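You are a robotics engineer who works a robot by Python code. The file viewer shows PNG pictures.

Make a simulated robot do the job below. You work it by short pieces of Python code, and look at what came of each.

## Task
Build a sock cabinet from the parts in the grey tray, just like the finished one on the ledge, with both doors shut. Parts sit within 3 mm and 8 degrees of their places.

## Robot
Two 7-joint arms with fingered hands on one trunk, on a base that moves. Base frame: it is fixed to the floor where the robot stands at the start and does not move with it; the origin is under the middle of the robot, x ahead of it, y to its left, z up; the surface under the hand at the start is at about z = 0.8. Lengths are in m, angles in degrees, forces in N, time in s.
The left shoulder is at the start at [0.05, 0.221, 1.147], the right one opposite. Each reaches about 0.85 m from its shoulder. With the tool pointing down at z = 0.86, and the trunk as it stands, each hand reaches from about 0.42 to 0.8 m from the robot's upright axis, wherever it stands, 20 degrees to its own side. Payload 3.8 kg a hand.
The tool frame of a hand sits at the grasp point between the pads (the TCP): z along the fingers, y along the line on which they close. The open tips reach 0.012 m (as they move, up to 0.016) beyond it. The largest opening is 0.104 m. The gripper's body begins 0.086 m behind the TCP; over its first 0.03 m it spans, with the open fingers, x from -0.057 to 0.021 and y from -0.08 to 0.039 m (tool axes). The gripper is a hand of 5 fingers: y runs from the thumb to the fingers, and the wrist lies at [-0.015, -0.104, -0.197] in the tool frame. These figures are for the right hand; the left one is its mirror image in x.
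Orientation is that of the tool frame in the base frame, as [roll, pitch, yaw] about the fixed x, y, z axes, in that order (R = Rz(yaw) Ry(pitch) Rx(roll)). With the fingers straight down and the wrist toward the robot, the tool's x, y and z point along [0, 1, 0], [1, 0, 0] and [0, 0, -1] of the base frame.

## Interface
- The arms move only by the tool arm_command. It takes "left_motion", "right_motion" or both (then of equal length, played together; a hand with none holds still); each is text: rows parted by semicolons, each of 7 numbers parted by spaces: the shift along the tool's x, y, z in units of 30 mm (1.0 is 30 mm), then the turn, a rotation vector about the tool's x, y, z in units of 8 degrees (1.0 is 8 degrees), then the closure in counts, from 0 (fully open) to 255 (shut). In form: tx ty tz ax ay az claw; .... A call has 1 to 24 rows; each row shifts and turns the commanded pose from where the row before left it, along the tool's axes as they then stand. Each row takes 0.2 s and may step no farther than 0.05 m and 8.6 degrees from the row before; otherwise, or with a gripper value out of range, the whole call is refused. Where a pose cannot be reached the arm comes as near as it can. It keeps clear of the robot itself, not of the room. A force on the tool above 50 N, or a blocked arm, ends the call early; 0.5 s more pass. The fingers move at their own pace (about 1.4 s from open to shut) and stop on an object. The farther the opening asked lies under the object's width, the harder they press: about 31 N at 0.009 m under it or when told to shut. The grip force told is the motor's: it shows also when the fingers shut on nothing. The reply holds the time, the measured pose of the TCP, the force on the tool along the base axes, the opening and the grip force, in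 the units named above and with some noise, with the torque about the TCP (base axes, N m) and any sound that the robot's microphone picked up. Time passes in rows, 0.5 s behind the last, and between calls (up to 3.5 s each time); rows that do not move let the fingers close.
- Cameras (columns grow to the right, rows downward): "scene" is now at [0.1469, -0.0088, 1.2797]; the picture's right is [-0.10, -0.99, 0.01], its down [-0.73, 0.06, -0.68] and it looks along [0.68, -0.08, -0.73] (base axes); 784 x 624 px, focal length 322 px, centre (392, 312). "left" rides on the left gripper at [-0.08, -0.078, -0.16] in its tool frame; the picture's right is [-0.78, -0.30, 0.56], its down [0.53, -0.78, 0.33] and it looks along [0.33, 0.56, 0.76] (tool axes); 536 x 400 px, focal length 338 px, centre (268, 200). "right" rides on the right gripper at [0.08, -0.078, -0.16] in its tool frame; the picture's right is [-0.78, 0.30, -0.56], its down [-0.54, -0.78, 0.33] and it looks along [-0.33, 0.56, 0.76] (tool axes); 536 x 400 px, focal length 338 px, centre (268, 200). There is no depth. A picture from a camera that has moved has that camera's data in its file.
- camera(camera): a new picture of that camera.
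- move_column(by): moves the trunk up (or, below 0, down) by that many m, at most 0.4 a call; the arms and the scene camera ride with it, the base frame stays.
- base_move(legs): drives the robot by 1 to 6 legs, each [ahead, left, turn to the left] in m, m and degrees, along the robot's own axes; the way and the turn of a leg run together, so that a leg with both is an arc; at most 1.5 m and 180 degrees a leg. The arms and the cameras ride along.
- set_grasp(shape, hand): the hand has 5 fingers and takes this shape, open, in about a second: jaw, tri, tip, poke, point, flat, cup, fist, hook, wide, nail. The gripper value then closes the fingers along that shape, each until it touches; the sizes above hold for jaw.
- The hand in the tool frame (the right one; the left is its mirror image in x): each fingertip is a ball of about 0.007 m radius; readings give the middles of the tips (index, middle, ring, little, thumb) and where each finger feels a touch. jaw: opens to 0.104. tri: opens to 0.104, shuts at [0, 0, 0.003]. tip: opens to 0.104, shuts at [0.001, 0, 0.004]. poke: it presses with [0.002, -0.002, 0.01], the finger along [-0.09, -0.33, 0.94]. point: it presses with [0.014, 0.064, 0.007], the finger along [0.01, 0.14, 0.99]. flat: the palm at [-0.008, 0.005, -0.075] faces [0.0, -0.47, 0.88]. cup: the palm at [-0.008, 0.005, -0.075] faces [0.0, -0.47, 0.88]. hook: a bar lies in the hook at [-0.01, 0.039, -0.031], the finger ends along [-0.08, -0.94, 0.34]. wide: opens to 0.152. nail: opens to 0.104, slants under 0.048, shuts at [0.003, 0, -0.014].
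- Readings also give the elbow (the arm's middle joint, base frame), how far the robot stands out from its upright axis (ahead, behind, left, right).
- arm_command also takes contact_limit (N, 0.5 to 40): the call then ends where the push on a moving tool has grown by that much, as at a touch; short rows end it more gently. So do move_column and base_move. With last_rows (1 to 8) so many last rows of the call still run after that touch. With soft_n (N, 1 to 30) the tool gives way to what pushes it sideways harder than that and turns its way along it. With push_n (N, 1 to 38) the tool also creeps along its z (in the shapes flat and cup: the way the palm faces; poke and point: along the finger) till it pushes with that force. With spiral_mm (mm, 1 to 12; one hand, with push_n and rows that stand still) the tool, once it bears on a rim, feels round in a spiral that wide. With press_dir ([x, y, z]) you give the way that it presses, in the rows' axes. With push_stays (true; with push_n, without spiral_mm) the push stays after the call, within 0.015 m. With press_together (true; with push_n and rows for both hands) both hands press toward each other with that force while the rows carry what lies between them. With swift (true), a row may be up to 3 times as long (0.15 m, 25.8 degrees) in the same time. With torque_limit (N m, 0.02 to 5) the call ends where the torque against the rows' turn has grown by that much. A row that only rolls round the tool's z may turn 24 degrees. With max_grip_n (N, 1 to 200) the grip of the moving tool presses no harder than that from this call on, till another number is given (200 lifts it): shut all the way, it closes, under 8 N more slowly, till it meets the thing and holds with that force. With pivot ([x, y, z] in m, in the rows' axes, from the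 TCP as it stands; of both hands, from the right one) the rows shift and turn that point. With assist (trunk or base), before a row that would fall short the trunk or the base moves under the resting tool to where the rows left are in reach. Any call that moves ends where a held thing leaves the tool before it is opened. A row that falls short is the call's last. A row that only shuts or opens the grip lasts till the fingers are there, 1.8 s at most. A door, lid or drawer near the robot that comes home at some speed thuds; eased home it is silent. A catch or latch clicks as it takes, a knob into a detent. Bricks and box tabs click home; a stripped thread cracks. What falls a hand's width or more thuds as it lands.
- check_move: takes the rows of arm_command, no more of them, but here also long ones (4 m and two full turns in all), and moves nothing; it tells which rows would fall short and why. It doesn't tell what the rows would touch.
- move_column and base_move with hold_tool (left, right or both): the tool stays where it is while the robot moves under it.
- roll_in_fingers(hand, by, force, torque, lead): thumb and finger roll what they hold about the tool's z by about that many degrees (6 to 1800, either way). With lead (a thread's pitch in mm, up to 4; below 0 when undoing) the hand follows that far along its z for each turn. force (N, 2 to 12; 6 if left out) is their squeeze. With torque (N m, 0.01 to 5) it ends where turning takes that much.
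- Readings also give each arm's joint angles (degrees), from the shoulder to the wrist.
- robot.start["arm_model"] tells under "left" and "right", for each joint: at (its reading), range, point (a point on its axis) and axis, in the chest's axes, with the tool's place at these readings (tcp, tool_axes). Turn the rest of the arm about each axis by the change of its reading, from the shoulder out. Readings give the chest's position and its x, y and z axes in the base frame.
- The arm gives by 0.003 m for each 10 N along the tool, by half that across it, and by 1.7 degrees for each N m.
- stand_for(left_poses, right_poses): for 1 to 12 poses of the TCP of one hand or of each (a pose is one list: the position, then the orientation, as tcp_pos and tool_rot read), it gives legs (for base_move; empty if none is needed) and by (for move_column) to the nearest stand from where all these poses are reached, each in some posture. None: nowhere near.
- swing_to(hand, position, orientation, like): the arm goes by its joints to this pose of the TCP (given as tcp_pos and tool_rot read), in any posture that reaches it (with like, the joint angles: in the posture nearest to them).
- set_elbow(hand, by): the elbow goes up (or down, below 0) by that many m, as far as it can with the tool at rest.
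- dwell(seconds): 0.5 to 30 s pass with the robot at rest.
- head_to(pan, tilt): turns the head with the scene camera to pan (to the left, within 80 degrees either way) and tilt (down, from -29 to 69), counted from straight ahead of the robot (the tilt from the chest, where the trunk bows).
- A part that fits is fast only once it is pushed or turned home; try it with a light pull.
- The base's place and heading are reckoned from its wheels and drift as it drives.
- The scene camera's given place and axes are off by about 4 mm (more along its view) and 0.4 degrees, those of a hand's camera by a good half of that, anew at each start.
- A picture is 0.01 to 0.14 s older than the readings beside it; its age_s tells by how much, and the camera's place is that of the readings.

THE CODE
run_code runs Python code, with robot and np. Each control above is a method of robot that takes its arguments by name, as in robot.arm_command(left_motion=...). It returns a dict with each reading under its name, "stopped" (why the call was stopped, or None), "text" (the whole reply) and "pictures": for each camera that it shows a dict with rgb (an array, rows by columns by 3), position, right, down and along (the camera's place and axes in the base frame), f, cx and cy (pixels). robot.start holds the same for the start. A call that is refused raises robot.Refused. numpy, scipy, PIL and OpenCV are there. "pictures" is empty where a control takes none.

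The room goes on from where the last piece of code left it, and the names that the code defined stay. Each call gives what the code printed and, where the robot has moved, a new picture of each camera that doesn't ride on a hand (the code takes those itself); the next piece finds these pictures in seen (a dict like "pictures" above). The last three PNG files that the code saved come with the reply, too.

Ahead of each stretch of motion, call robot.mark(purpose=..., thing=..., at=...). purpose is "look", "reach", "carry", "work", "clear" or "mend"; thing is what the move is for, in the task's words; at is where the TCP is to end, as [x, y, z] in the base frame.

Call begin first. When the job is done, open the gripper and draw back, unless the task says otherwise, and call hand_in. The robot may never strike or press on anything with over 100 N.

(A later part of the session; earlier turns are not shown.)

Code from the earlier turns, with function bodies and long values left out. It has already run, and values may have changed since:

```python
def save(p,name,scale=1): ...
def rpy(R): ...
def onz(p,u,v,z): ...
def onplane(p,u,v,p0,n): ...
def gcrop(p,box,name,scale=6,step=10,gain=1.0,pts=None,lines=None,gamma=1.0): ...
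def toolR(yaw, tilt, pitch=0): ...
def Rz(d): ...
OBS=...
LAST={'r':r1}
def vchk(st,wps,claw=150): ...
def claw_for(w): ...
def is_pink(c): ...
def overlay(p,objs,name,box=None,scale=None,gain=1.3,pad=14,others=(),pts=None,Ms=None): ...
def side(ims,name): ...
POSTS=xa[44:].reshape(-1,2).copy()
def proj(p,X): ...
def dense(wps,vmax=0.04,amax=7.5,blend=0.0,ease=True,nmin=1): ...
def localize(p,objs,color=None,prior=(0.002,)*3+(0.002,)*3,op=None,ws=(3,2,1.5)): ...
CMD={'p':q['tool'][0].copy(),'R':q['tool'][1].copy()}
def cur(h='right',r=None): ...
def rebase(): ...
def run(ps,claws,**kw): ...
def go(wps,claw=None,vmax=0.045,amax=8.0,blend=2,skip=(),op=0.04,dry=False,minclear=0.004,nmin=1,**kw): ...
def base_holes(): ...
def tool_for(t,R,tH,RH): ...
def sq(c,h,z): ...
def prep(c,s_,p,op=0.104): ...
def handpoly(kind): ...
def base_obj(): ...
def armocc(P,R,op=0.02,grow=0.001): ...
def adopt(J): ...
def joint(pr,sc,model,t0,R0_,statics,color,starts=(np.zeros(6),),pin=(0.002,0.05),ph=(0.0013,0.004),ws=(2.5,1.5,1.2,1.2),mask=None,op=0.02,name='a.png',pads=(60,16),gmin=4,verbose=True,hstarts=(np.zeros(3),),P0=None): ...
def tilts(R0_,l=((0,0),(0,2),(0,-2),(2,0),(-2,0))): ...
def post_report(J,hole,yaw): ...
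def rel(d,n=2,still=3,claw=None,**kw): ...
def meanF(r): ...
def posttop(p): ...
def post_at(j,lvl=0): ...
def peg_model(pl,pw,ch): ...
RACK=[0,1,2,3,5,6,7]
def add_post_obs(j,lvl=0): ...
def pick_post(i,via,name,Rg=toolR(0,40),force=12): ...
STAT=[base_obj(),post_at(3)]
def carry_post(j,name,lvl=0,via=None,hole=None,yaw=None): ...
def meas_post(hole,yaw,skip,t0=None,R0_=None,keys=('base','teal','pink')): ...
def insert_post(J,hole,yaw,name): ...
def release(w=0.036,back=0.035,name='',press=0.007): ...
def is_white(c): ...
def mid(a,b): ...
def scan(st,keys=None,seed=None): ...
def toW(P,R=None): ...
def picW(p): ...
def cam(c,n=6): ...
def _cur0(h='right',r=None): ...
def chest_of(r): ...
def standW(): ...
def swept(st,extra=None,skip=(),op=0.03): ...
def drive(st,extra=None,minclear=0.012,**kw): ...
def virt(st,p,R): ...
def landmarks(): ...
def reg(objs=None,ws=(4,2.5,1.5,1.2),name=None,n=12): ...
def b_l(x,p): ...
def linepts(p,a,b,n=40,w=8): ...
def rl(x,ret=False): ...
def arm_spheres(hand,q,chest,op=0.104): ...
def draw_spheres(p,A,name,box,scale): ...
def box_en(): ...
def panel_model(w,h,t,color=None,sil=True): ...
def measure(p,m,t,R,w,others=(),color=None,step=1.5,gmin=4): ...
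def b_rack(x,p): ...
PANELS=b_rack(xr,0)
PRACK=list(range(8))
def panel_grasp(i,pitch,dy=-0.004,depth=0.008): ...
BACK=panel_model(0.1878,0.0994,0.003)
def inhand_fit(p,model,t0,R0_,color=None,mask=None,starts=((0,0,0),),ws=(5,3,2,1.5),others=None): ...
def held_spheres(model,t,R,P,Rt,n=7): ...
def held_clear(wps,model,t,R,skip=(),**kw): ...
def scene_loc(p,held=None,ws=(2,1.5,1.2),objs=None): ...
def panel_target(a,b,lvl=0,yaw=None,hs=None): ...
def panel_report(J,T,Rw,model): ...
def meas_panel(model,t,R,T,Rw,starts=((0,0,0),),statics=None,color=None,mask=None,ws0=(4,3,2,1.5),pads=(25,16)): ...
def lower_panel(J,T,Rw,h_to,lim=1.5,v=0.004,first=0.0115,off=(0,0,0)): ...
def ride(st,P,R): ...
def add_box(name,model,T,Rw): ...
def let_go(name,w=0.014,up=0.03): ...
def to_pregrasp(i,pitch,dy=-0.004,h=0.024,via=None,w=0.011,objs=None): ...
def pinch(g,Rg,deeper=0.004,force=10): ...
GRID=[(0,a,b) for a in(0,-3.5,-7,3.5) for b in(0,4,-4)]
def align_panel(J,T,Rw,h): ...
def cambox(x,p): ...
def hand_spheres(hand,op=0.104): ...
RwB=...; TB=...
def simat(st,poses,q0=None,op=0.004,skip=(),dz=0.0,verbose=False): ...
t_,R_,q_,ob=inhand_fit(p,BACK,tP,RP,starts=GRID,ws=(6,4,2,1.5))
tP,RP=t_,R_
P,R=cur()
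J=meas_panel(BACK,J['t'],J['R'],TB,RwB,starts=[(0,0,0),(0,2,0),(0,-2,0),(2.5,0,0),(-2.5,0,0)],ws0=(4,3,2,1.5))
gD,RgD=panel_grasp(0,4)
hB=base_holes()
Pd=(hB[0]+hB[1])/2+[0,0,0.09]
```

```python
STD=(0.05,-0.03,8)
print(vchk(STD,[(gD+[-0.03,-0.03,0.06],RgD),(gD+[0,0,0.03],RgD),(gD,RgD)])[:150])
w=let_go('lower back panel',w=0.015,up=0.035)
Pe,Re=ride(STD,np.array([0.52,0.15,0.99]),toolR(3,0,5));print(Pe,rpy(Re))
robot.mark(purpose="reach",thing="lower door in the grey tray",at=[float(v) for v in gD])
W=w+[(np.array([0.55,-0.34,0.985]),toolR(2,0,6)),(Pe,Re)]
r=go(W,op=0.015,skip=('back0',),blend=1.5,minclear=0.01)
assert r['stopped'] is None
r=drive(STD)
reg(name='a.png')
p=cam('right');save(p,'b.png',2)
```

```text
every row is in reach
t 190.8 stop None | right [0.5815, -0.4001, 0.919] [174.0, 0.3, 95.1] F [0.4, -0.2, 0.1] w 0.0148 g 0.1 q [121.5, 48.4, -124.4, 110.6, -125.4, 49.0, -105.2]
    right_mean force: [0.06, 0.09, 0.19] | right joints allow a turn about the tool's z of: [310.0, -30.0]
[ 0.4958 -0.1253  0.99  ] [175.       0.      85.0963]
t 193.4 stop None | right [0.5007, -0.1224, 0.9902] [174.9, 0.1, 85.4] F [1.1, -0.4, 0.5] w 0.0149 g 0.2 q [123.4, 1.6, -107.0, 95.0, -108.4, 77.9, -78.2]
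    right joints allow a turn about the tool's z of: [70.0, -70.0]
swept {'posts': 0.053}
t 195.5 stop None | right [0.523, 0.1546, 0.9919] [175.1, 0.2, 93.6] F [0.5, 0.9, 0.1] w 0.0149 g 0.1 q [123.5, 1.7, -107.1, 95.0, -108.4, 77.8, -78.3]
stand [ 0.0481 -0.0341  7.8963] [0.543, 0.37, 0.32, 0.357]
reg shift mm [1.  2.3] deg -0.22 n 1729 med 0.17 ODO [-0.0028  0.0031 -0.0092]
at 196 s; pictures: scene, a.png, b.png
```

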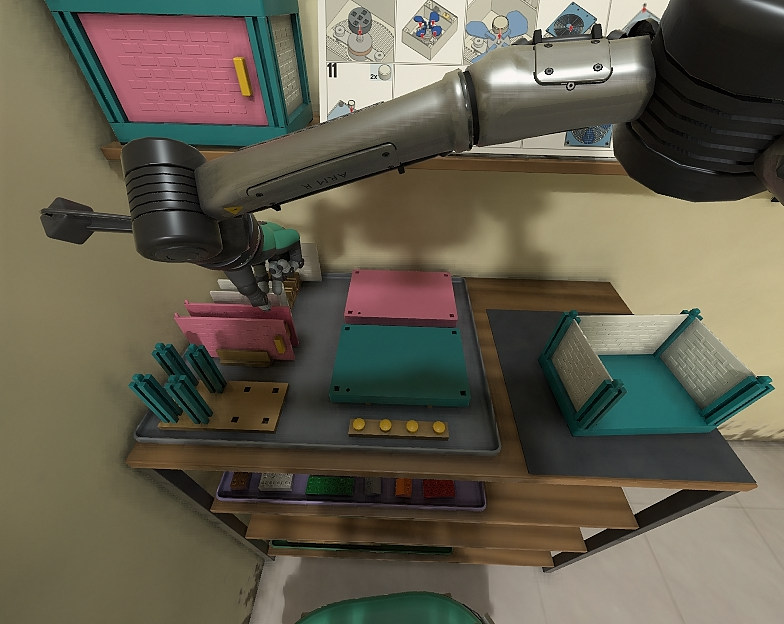

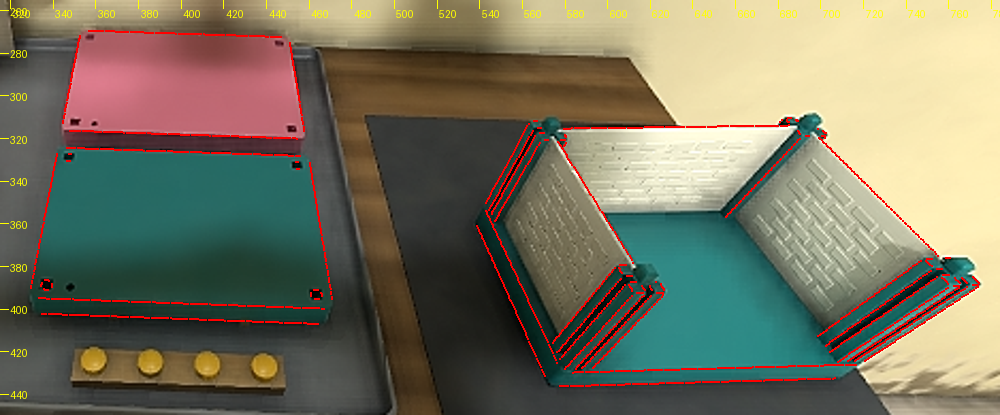

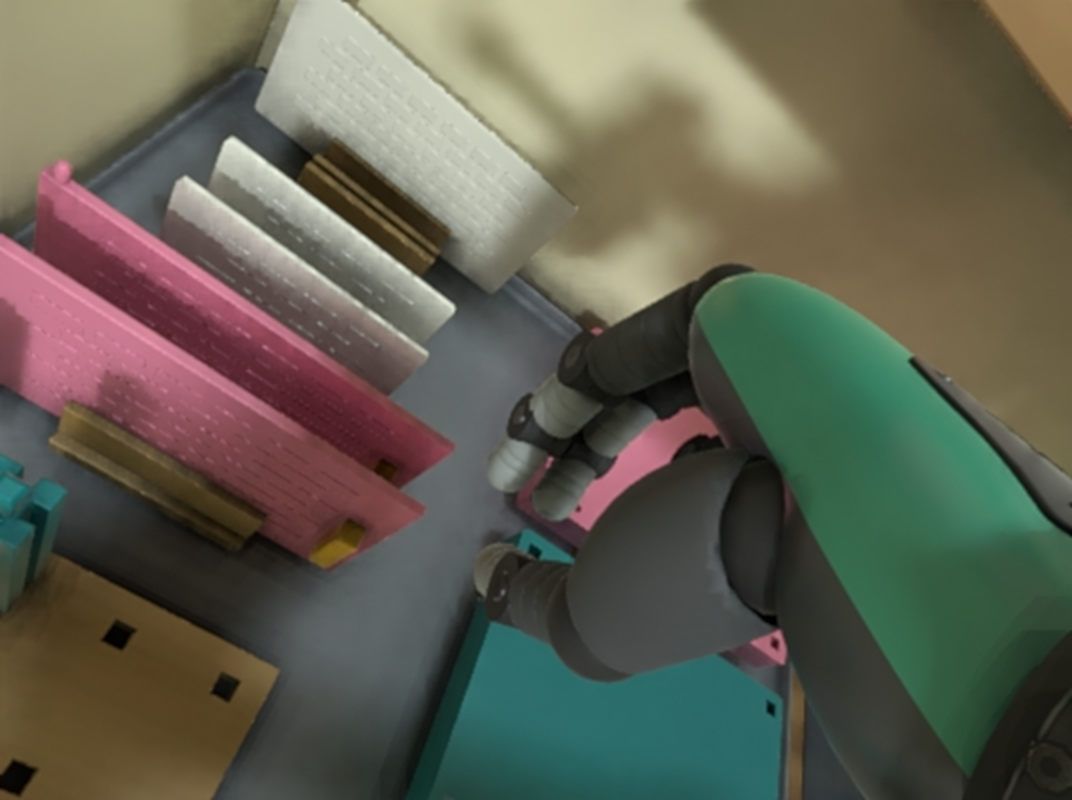

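```python
gD,RgD=panel_grasp(0,3)
g,Rg,q=to_pregrasp(0,3,h=0.026,via=[(gD+[-0.008,-0.025,0.05],RgD)],w=0.014)
gcrop(q,(60,100,220,300),'b.png',scale=5,step=20,gain=1.2)
RD1=q
```

```text
t 197.0 stop None | right [0.5498, 0.2371, 0.9349] [177.0, -0.2, 90.4] F [0.0, -0.4, -0.2] w 0.0144 g 0.1 q [100.7, -15.3, -96.2, 64.3, -125.0, 84.0, -89.0]
    right joints allow a turn about the tool's z of: [10.0, -70.0]
pre [-0.8 -1.7 25.9] [ 0.0005  0.0011  0.0011 -0.0018 -0.0004 -0.0025] 0.28 [[0.0089, 0.0137, 0.0034], [-0.009, 0.0144, 0.0038], [0.0004, -0.0155, 0.0033]]
at 197 s; pictures: scene, a.png, b.png
```

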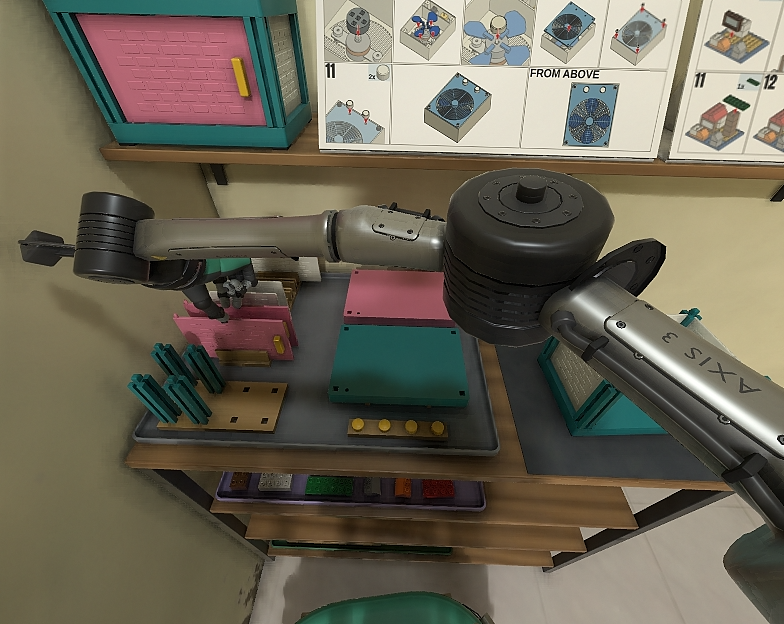

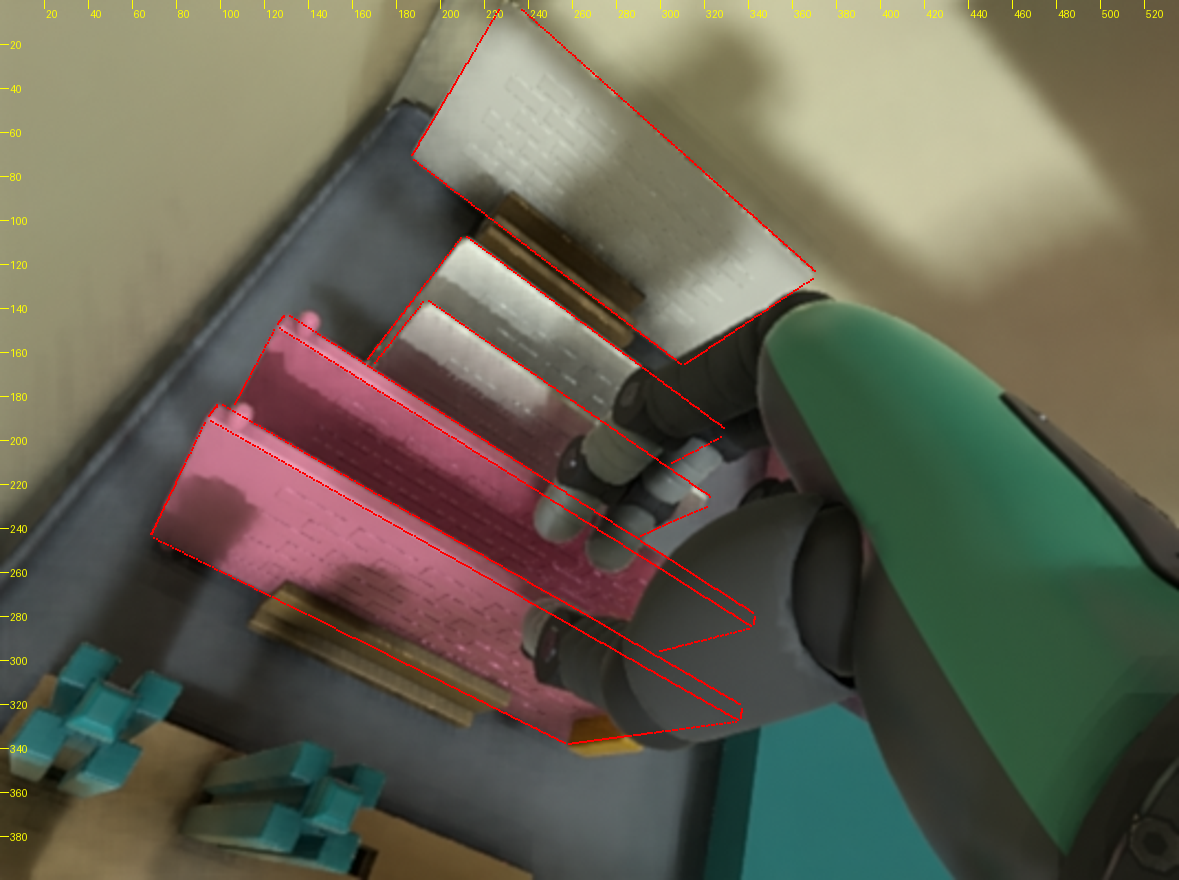

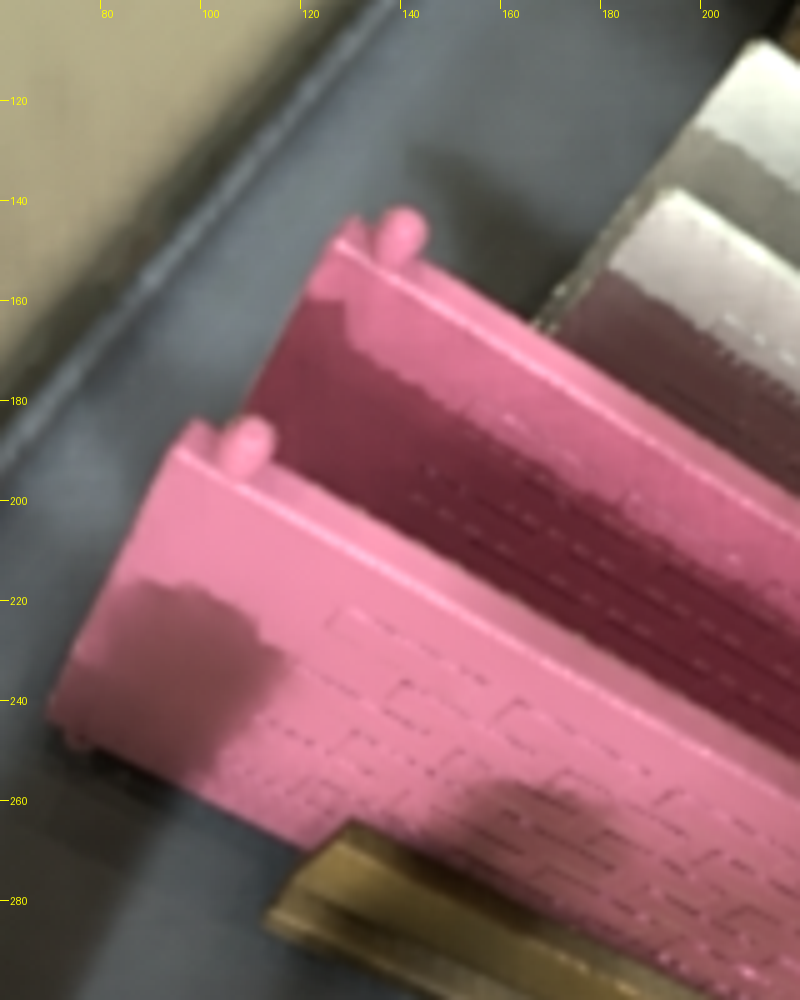

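```python
Td=PANELS[0][1]
for nm,uv in dict(base=(107.3,192.6),tipc=(110.6,188.0),tip=(112.5,184.0),bot=(75.7,249.5),botc=(76.2,247.5),left=(103.6,191),right=(111.3,195)).items():
    print(nm,((onplane(q,*uv,Td,[1,0,0])-Td)*1000).round(1),((onz(q,*uv,Td[2])-Td)*1000).round(1))
def circ(c,r,n=16): return [c+[r*np.cos(a),r*np.sin(a),0] for a in np.linspace(0,2*np.pi,n+1)]
ims=[]
for k in (0,1):
  c=PANELS[k][1]+[0,0.0805,0]
  uv=proj(q,c)[0].astype(int)
  ims.append(gcrop(q,(uv[0]-18,uv[1]-18,uv[0]+18,uv[1]+14),None,scale=16,step=10,gain=1.1,lines=[circ(c,0.0023),circ(c+[0,0,0.007],0.0023)]))
c=Td+[0,0.0805,-0.0986];uv=proj(q,c)[0].astype(int)
ims.append(gcrop(q,(uv[0]-16,uv[1]-16,uv[0]+16,uv[1]+16),None,scale=16,step=10,gain=2,lines=[circ(c,0.0023),circ(c-[0,0,0.007],0.0023)]))
side(ims,'a.png')
s=cam('scene',12);gcrop(s,(40,0,320,160),'b.png',scale=5,step=20,gain=1.2)
```

```text
base [ 0.  81.2  0.1] [ 0.  81.2  0. ]
tipc [ 0.  80.9  6.5] [ 3.3 81.2  0. ]
tip [ 0.  81.  11.3] [ 5.8 81.6  0. ]
bot [   0.   81. -111.] [-32.9  77.7   0. ]
botc [   0.    81.4 -106. ] [-32.  78.   0.]
left [ 0.  83.1 -0.4] [-0.2 83.1  0. ]
right [ 0.  78.9 -0. ] [-0.  78.9  0. ]
at 197 s; pictures: a.png, b.png
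```

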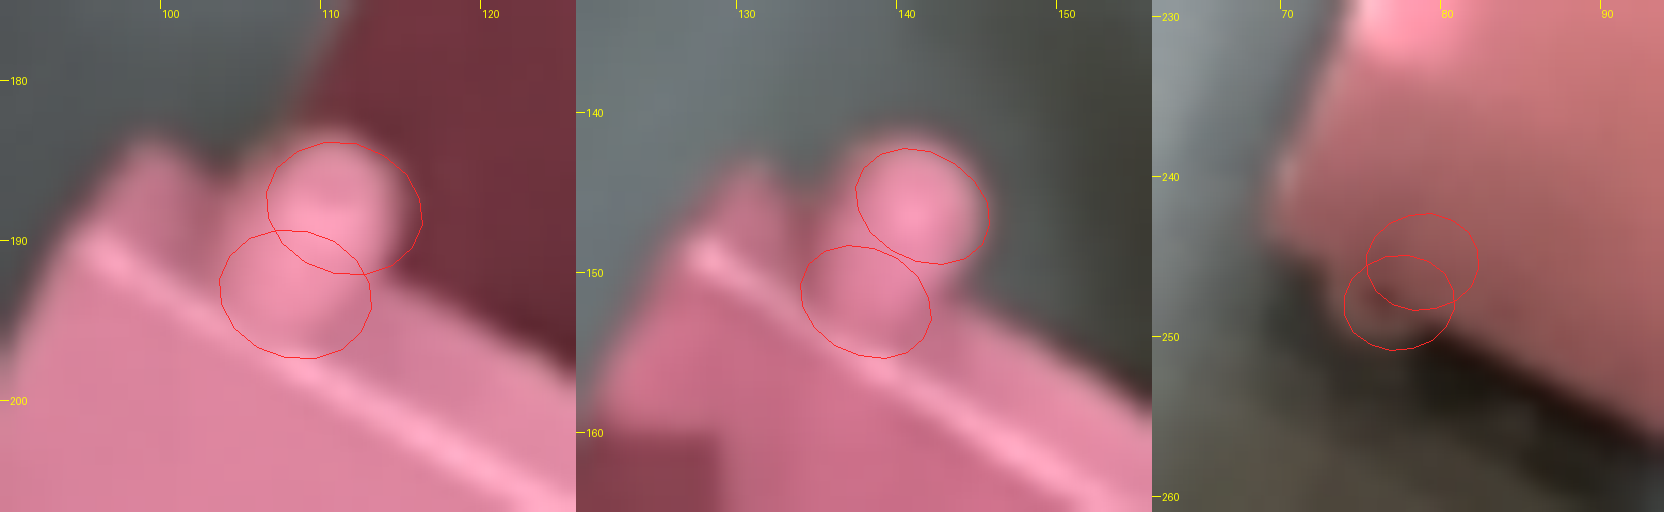

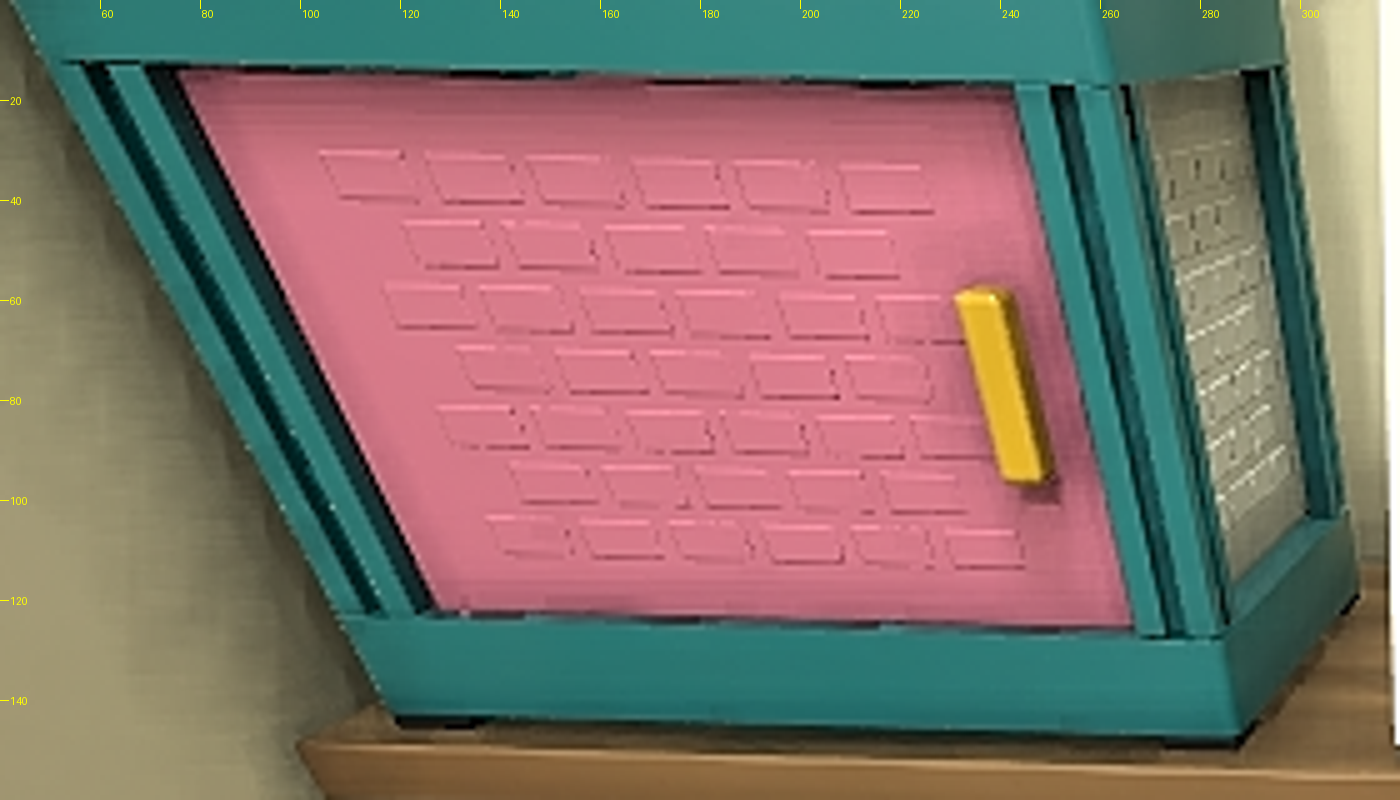

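```python
DOOR=panel_model(0.174,0.0986,0.005,color=is_pink);DH=0.0986;PINY=0.0811
r=pinch(g,Rg,deeper=0.004)
PRACK.remove(0)
P,R=cur(); tP=R.T@(PANELS[0][1]-P); RP=R.T
hinge=base_holes()[4];TD=hinge+RwB@[0,-PINY,0]+[0,0,DH]
robot.mark(purpose="carry",thing="lower door",at=[float(v) for v in tool_for(TD,RwB,tP,RP)[0]])
W=[(P+[0,0,0.021],R,0.009),(P+[-0.003,-0.012,0.04],R,0.014)]
r=go(W,skip=('rack',),op=0.006,blend=1)
p=cam('right')
t_,R_,q_,ob=inhand_fit(p,DOOR,tP,RP,starts=GRID,ws=(6,4,2,1.5),color=is_pink)
overlay(q_,ob,'a.png',box=(0,0,536,400),scale=2,gain=1)
```

```text
t 198.8 stop stopped in row 6 (right hand): the force on the tool changed by as much as was asked; the commanded pose now lies on the row's line, as far along as the tool got | right [0.5504, 0.2408, 0.9139] [176.8, -0.1, 90.5] F [-1.3, -0.4, 0.5] w 0.0145 g 0.1 q [96.5, -15.8, -95.4, 62.9, -129.6, 83.7, -89.3]
    right joints allow a turn about the tool's z of: [10.0, -70.0] | stopped in row 6 (right hand): the force on the tool changed by as much as was asked; the commanded pose now lies on the row's line, as far along as the tool got
Traceback (most recent call last):
  File "code114", line 2, in <module>
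    r=pinch(g,Rg,deeper=0.004)
  File "code84", line 5, in pinch
    assert r['stopped'] is None
           ^^^^^^^^^^^^^^^^^^^^
AssertionError
at 199 s; pictures: scene
```

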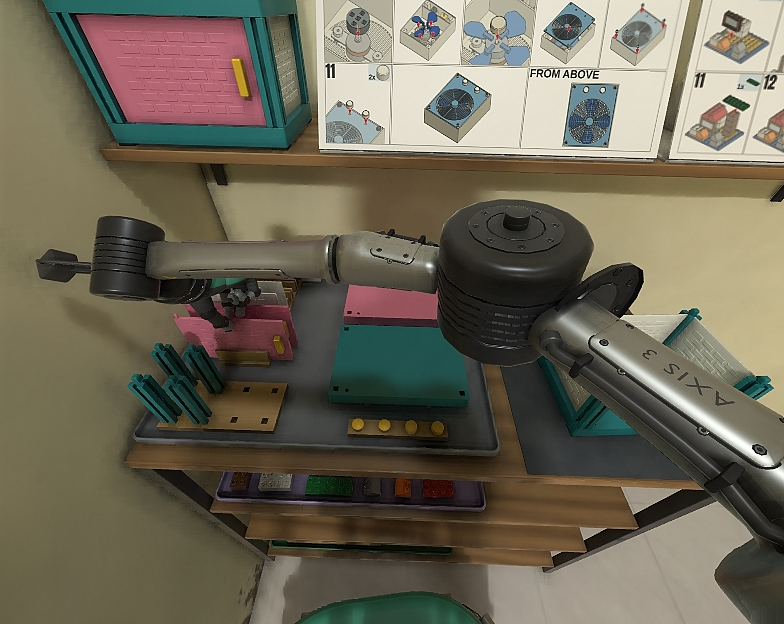

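```python
p=cam('right');objs=[PANELS[k] for k in PRACK]
q=localize(p,objs,ws=(4,2.5,1.5));print(((q['tool'][0]-g)*1000).round(1),q['dx'],q['info']['med'],p['read']['right_fingertips'],p['read'].get('right_touch'))
overlay(q,objs,'a.png',box=(60,120,400,360),scale=3.5,gain=1.3)
```

```text
[1.2 0.2 4.6] [-0.0004 -0.0003 -0.     -0.0017 -0.0002 -0.0032] 0.36 [[0.0089, 0.0137, 0.0034], [-0.009, 0.0144, 0.0038], [-0.0255, -0.0071, -0.0547], [-0.0359, -0.008, -0.062], [0.0004, -0.0155, 0.0033]] None
at 199 s; pictures: a.png
```

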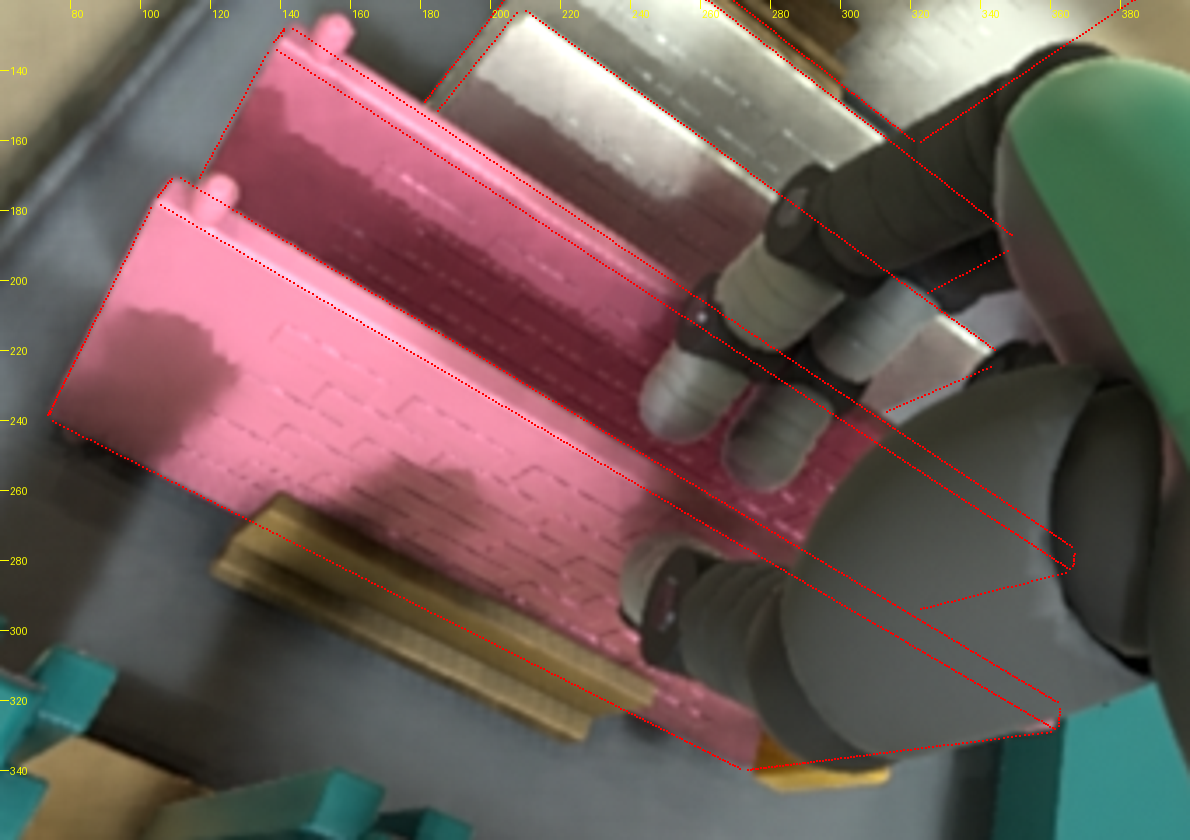

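```python
CMD['p'],CMD['R']=q['tool'][0].copy(),q['tool'][1].copy()
g,Rg=panel_grasp(0,7,depth=0.009);g=g+[-0.0005,0,0];P,R=cur()
print(g-P)
r=run([(np.array([g[0],g[1],P[2]]),Rg),(np.array([g[0],g[1],P[2]-0.002]),Rg),(g,Rg)],claw_for(0.008),contact_limit=2.5)
P,R=cur()
r=run([(P,R)]*3,255,max_grip_n=10);print([r['right_fingertips'][j] for j in(0,1,4)])
p=cam('right');q=localize(p,[PANELS[k] for k in PRACK[1:]],ws=(4,2.5,1.5));print(((q['tool'][0]-g)*1000).round(1),q['dx'],q['info']['med'])
P,R=q['tool'];tP=R.T@(PANELS[0][1]-P); RP=R.T
t_,R_,q_,ob=inhand_fit(p,DOOR,tP,RP,starts=GRID[:3],ws=(4,3,2,1.5),color=is_pink)
overlay(q_,ob,'a.png',box=(0,0,536,400),scale=2,gain=1)
```

```text
[-0.0019 -0.0002 -0.0057]
t 200.0 stop stopped in row 3 (right hand): the force on the tool changed by as much as was asked; the commanded pose now lies on the row's line, as far along as the tool got | right [0.5487, 0.2404, 0.9111] [173.1, -0.2, 91.1] F [0.2, 0.4, -1.2] w 0.0096 g 9.7 q [94.1, -15.1, -94.4, 66.1, -136.3, 85.6, -87.6]
    right_touch: [[0.0085, 0.0039, 0.0029], [-0.0091, 0.0045, 0.0017], -, -, [0.0005, -0.0015, 0.0026]] | right joints allow a turn about the tool's z of: [10.0, -70.0] | stopped in row 3 (right hand): the force on the tool changed by as much as was asked; the commanded pose now lies on the row's line, as far along as the tool got
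t 200.8 stop None | right [0.5487, 0.2405, 0.9111] [173.1, -0.2, 91.1] F [1.0, -0.8, -0.9] w 0.0075 g 10.5 q [94.1, -15.1, -94.4, 66.1, -136.3, 85.6, -87.6]
    right_mean force: [0.16, 0.08, -0.43] | right_touch: [[0.0078, 0.0041, 0.0027], [-0.0097, 0.0042, 0.002], -, -, [0.0003, -0.0005, 0.0017]] | right joints allow a turn about the tool's z of: [10.0, -70.0]
[[0.0084, 0.0093, 0.0036], [-0.0086, 0.009, 0.0023], [0.0006, -0.0074, 0.0024]]
[-0.8  1.2  3.7] [ 0.0002 -0.0001 -0.0013 -0.002  -0.0027 -0.0033] 0.27
inhand [173, 173, 109] [ 0.0033  0.0037 -0.0026] turn [0.1 0.1 0.1] 202 0.12
at 201 s; pictures: scene, a.png
```

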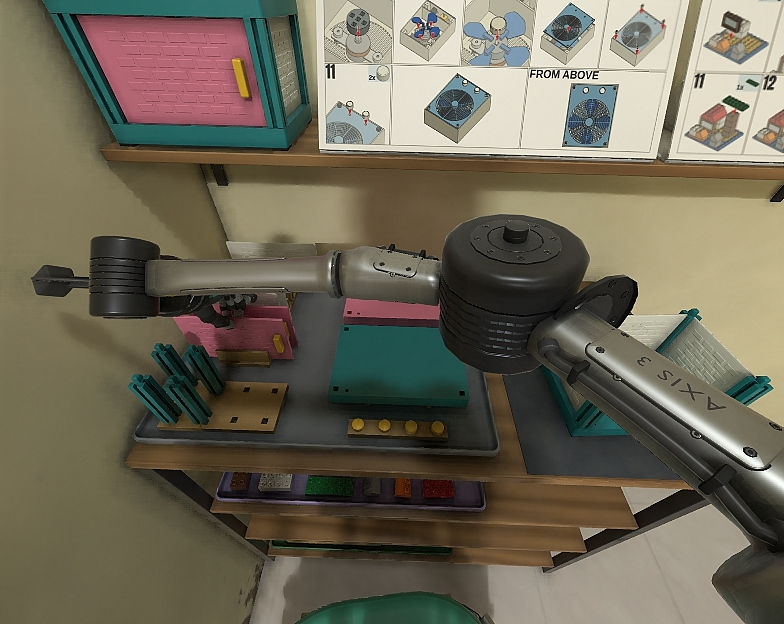

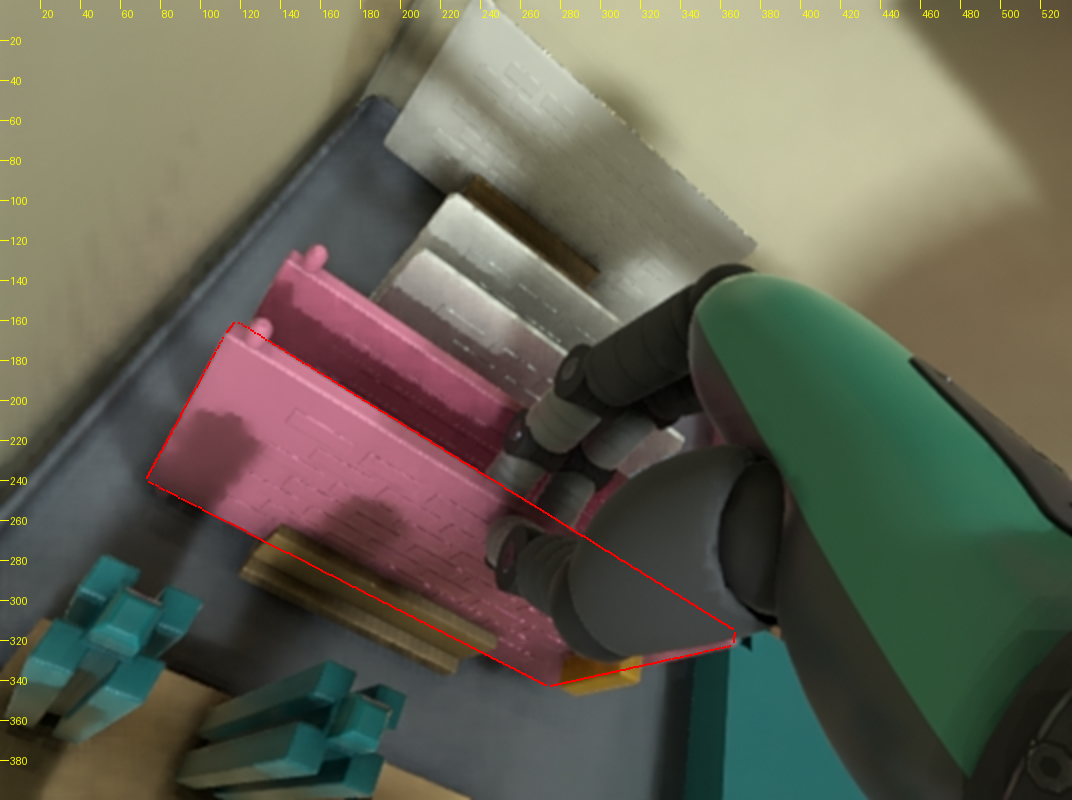

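```python
CMD['p'],CMD['R']=q['tool'][0].copy(),q['tool'][1].copy()
robot.mark(purpose="mend",thing="lower door in the grey tray",at=[float(v) for v in g])
g,Rg=panel_grasp(0,12,depth=0.0115);g=g+[-0.0022,0,0];P,R=cur();print(g-P)
r=run([(P,R)],claw_for(0.0125))
r=run([(np.array([g[0],g[1],P[2]]),Rg),(np.array([g[0],g[1],P[2]-0.003]),Rg),(g,Rg)],claw_for(0.0125),contact_limit=2.5)
p=cam('right');q=localize(p,[PANELS[k] for k in PRACK],ws=(4,2.5,1.5));print(((q['tool'][0]-g)*1000).round(1),q['dx'],q['info']['med'],p['read']['right_fingertips'])
overlay(q,[PANELS[k] for k in PRACK],'a.png',box=(60,120,400,360),scale=3.5,gain=1.3)
```

```text
[-0.0012 -0.0012 -0.0063]
t 201.9 stop None | right [0.5488, 0.2405, 0.9114] [173.1, -0.2, 91.1] F [-0.5, 0.5, 0.2] w 0.0117 g 0.1 q [94.1, -15.1, -94.4, 66.1, -136.3, 85.6, -87.6]
    right_mean force: [0.09, 0.09, -0.4] | right joints allow a turn about the tool's z of: [10.0, -70.0]
t 202.9 stop None | right [0.5487, 0.2387, 0.9048] [168.3, 0.2, 90.6] F [-0.1, 0.8, -0.6] w 0.0136 g 0.0 q [91.4, -15.1, -95.1, 68.4, -143.5, 87.7, -84.9]
    right joints allow a turn about the tool's z of: [10.0, -70.0]
[-0.6 -1.  -0.4] [-0.      0.0004  0.0008 -0.0038 -0.0058 -0.0017] 0.29 [[0.0085, 0.0132, 0.0044], [-0.0078, 0.0131, 0.0042], [-0.0249, -0.0072, -0.0563], [-0.0352, -0.0074, -0.0621], [0.0004, -0.0146, 0.0031]]
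at 203 s; pictures: scene, a.png
```

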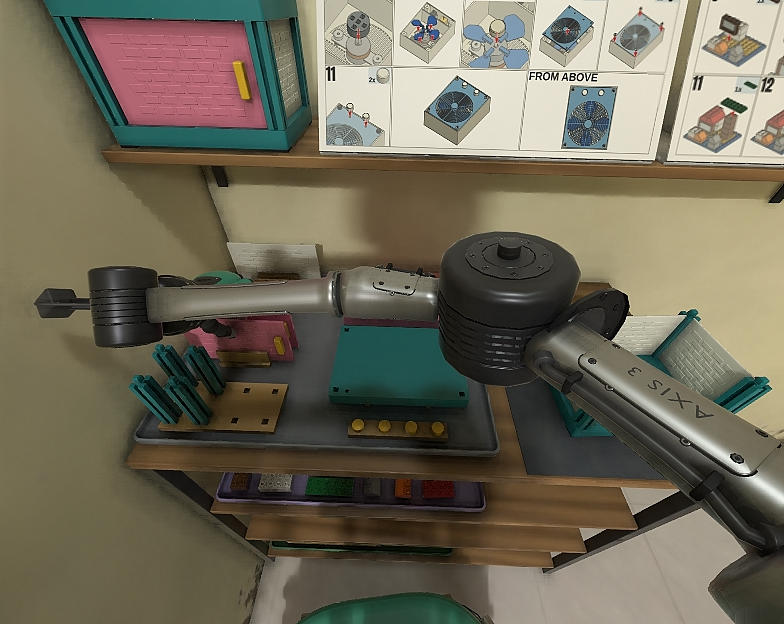

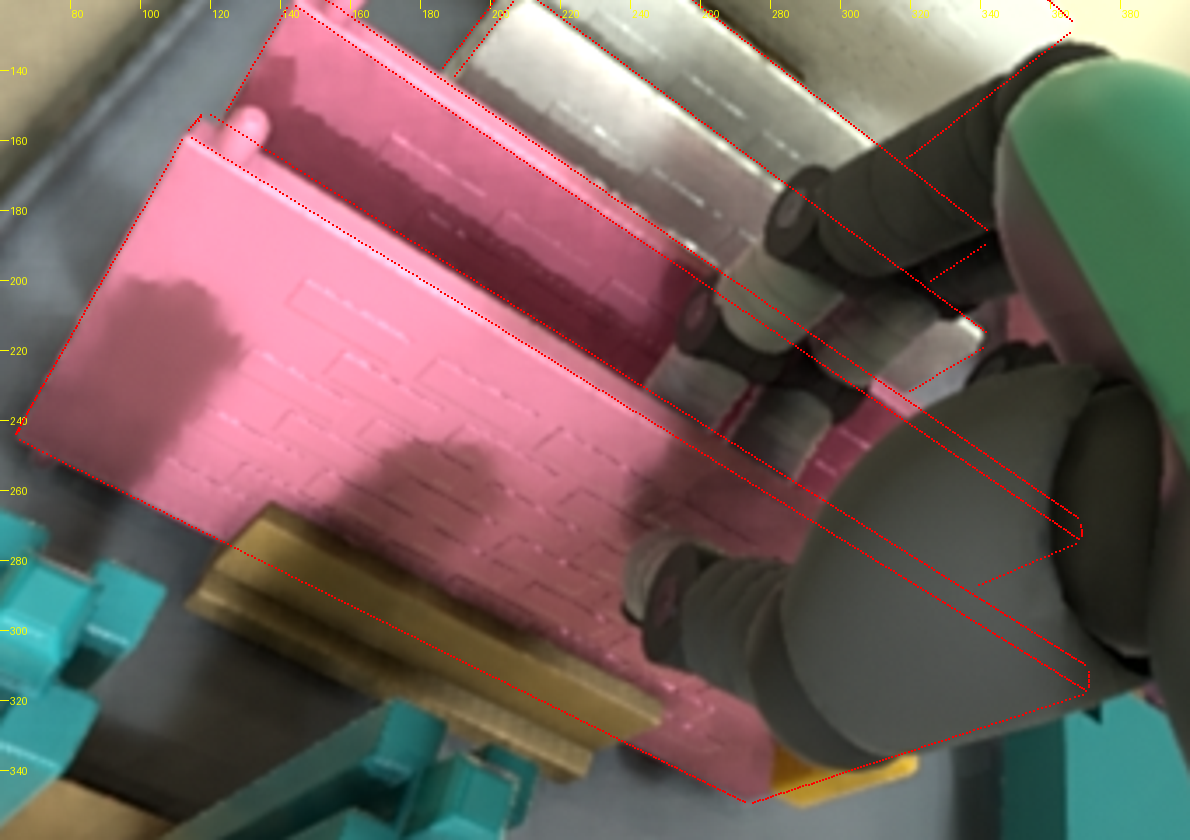

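```python
CMD['p'],CMD['R']=q['tool'][0].copy(),q['tool'][1].copy();P,R=cur()
robot.mark(purpose="reach",thing="lower door in the grey tray",at=[float(v) for v in P])
r=run([(P+[0.0008,0,0],R),(P+[0.0015,0,0],R),(P+[0.0015,0,0],R)],255,max_grip_n=10);print([r['right_fingertips'][j] for j in(0,1,4)])
PRACK.remove(0)
P,R=cur(); tP=R.T@(PANELS[0][1]-P); RP=R.T
hinge=base_holes()[4];TD=hinge+RwB@[0,-PINY,0]+[0,0,DH]
robot.mark(purpose="carry",thing="lower door",at=[float(v) for v in tool_for(TD,RwB,tP,RP)[0]])
W=[(P+[0,0,0.021],R,0.009),(P+[-0.004,-0.004,0.038],R,0.014)]
r=go(W,skip=('rack',),op=0.006,blend=1)
p=cam('right')
t_,R_,q_,ob=inhand_fit(p,DOOR,tP,RP,starts=GRID+[(0,-10,0)],ws=(6,4,2,1.5),color=is_pink)
overlay(q_,ob,'a.png',box=(0,0,536,400),scale=2,gain=1)
```

```text
t 204.4 stop None | right [0.5487, 0.2381, 0.9053] [168.4, 0.2, 90.6] F [1.1, 0.7, -0.2] w 0.0003 g 9.9 q [91.4, -15.1, -95.2, 68.1, -143.5, 87.5, -85.0]
    right_touch: [[0.0083, 0.002, 0.0026], [-0.0094, 0.0024, 0.003], -, -, [0.0002, -0.004, 0.0038]] | right joints allow a turn about the tool's z of: [10.0, -70.0]
[[0.0087, 0.0069, 0.003], [-0.0089, 0.0059, 0.005], [-0.0004, -0.0096, 0.0029]]
t 205.9 stop None | right [0.545, 0.2339, 0.944] [168.3, 0.2, 90.5] F [0.4, -0.1, -0.7] w 0.0002 g 10.0 q [95.1, -13.7, -92.3, 71.5, -140.9, 90.7, -86.3]
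    right_touch: [[0.0074, 0.002, 0.0041], [-0.0099, 0.001, 0.0039], -, -, [-0.0011, -0.0025, 0.0033]] | right joints allow a turn about the tool's z of: [20.0, -70.0]
inhand [247, 247, 247, 247, 247, 247, 161, 159, 80, 76, 69, 64, 60] [ 0.0043  0.002  -0.0073] turn [ 0.7 -4.4 -3.1] 302 0.14
at 206 s; pictures: scene, a.png
```

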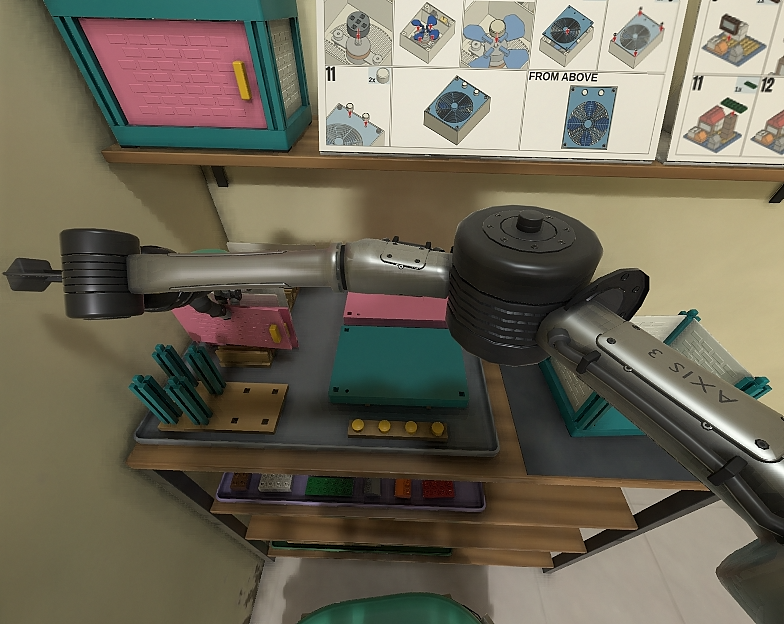

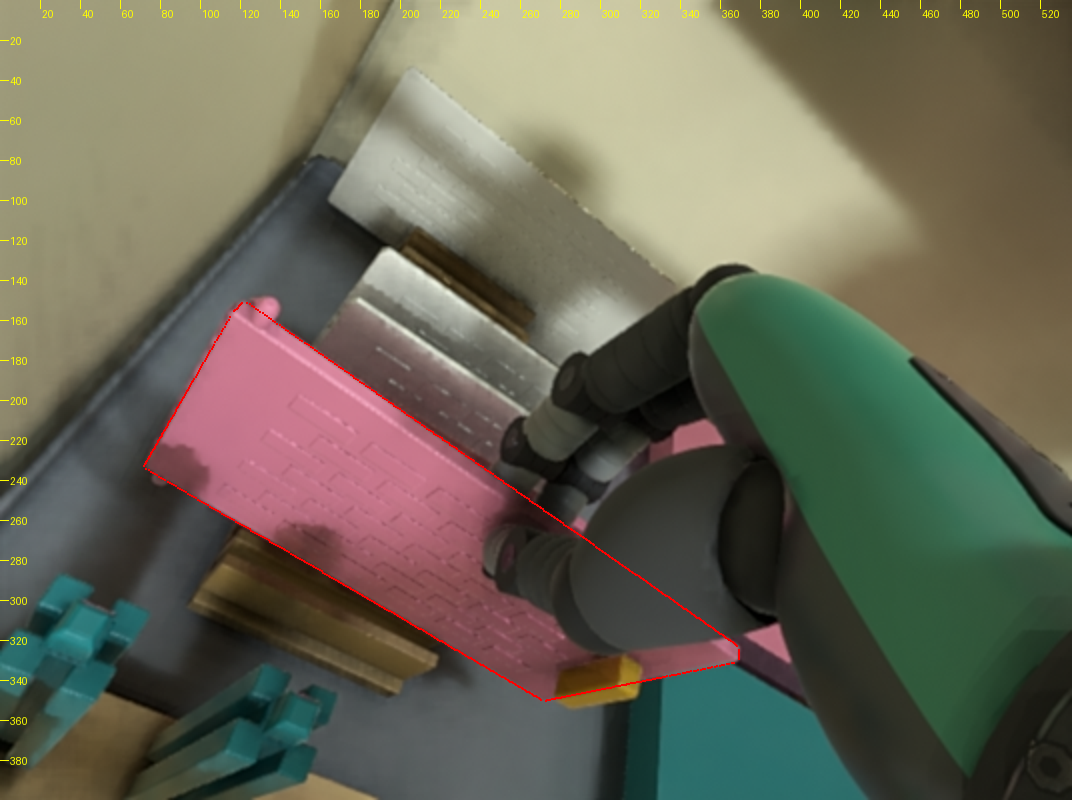

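```python
tP,RP=t_,R_
STE=(-0.02,-0.21,-8)
Ph,Rt=tool_for(TD,RwB,tP,RP);print(Ph,rpy(Rt))
print(vchk(STE,[(np.array([0.41,-0.30,1.0]),Rt),(Ph+[-0.033,0,0.016],Rt),(Ph,Rt)]))
P,R=cur();Pe=np.array([0.525,0.165,1.02]);Re=Rz(10)@Rt
W=[(P+[-0.008,-0.03,0.05],R,0.03),(Pe,Re)]
hc=held_clear(W,DOOR,tP,RP,blend=0.5,skip=('rack',));print(hc)
OBS['rack']=([0.567,0.154,0.8],[0.648,0.33,0.923])
r=go(W,op=0.006,blend=1.5,minclear=0.008,skip=('rack',))
assert r['stopped'] is None
P,R=cur()
r=drive(STE,extra=held_spheres(DOOR,tP,RP,P,R))
reg(name='a.png')
p=cam('right')
t_,R_,q_,ob=inhand_fit(p,DOOR,tP,RP,starts=GRID,ws=(6,4,2,1.5),color=is_pink)
overlay(q_,ob,'b.png',box=(0,0,536,400),scale=2,gain=1)
```

```text
[ 0.4461 -0.4133  0.9202] [172.4015   0.9619  97.0322]
every row is in reach
{'posts': 0.007}
t 207.6 stop None | right [0.5278, 0.1655, 1.0209] [172.5, 0.9, 107.7] F [1.0, 0.0, -0.6] w 0.0002 g 10.2 q [103.9, 7.4, -85.6, 96.8, -127.7, 86.9, -100.7]
    right_touch: [[0.0078, 0.0012, 0.0033], [-0.0091, 0.001, 0.0037], -, -, [-0.0011, -0.0033, 0.0042]] | right joints allow a turn about the tool's z of: [80.0, -50.0]
swept {'ledge': 0.055, 'posts': 0.007, 'rack': 0.036}
Traceback (most recent call last):
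  File "code119", line 12, in <module>
    r=drive(STE,extra=held_spheres(DOOR,tP,RP,P,R))
  File "code68", line 26, in drive
    sw=swept(st,extra);print('swept',sw);assert min(list(sw.values())+[1])>minclear
                                                ^^^^^^^^^^^^^^^^^^^^^^^^^^^^^^^^^^^
AssertionError
at 208 s; pictures: scene
```

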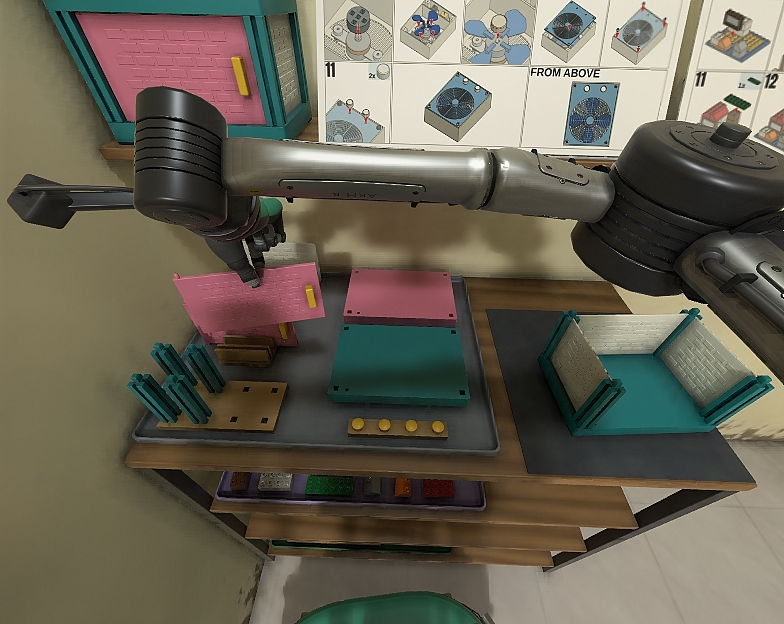

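```python
pp=np.array([POSTS[i][:2] for i in RACK]);print(pp)
OBS['posts']=([pp[:,0].min()-0.011,pp[:,1].min()-0.011,0.8],[pp[:,0].max()+0.011,pp[:,1].max()+0.011,0.926])
r=drive(STE,extra=held_spheres(DOOR,tP,RP,P,R),minclear=0.008)
reg(name='a.png')
p=cam('right')
t_,R_,q_,ob=inhand_fit(p,DOOR,tP,RP,starts=GRID,ws=(6,4,2,1.5),color=is_pink)
overlay(q_,ob,'b.png',box=(0,0,536,400),scale=2,gain=1)
```

```text
[[0.4308 0.2651]
 [0.4306 0.3122]
 [0.4838 0.2652]
 [0.4836 0.3123]]
swept {'ledge': 0.055, 'posts': 0.009, 'rack': 0.036}
t 209.8 stop None | right [0.4961, -0.1467, 1.02] [172.6, 0.8, 92.1] F [0.3, -0.4, -0.6] w 0.0008 g 10.0 q [103.9, 7.4, -85.6, 96.7, -127.6, 86.9, -100.7]
    right_touch: [[0.008, 0.0025, 0.0024], [-0.0079, 0.0007, 0.0045], -, -, [-0.0013, -0.0043, 0.0026]]
stand [-0.0204 -0.2082 -8.0255] [0.543, 0.391, 0.348, 0.334]
reg shift mm [-0.  -2.9] deg 0.05 n 1345 med 0.15 ODO [-0.003   0.0001 -0.0083]
inhand [303, 303, 303, 303, 303, 303, 303, 154, 145, 133, 132, 99] [ 0.0052  0.0021 -0.0069] turn [-0.3  0.5  0.7] 322 0.09
at 210 s; pictures: scene, a.png, b.png
```

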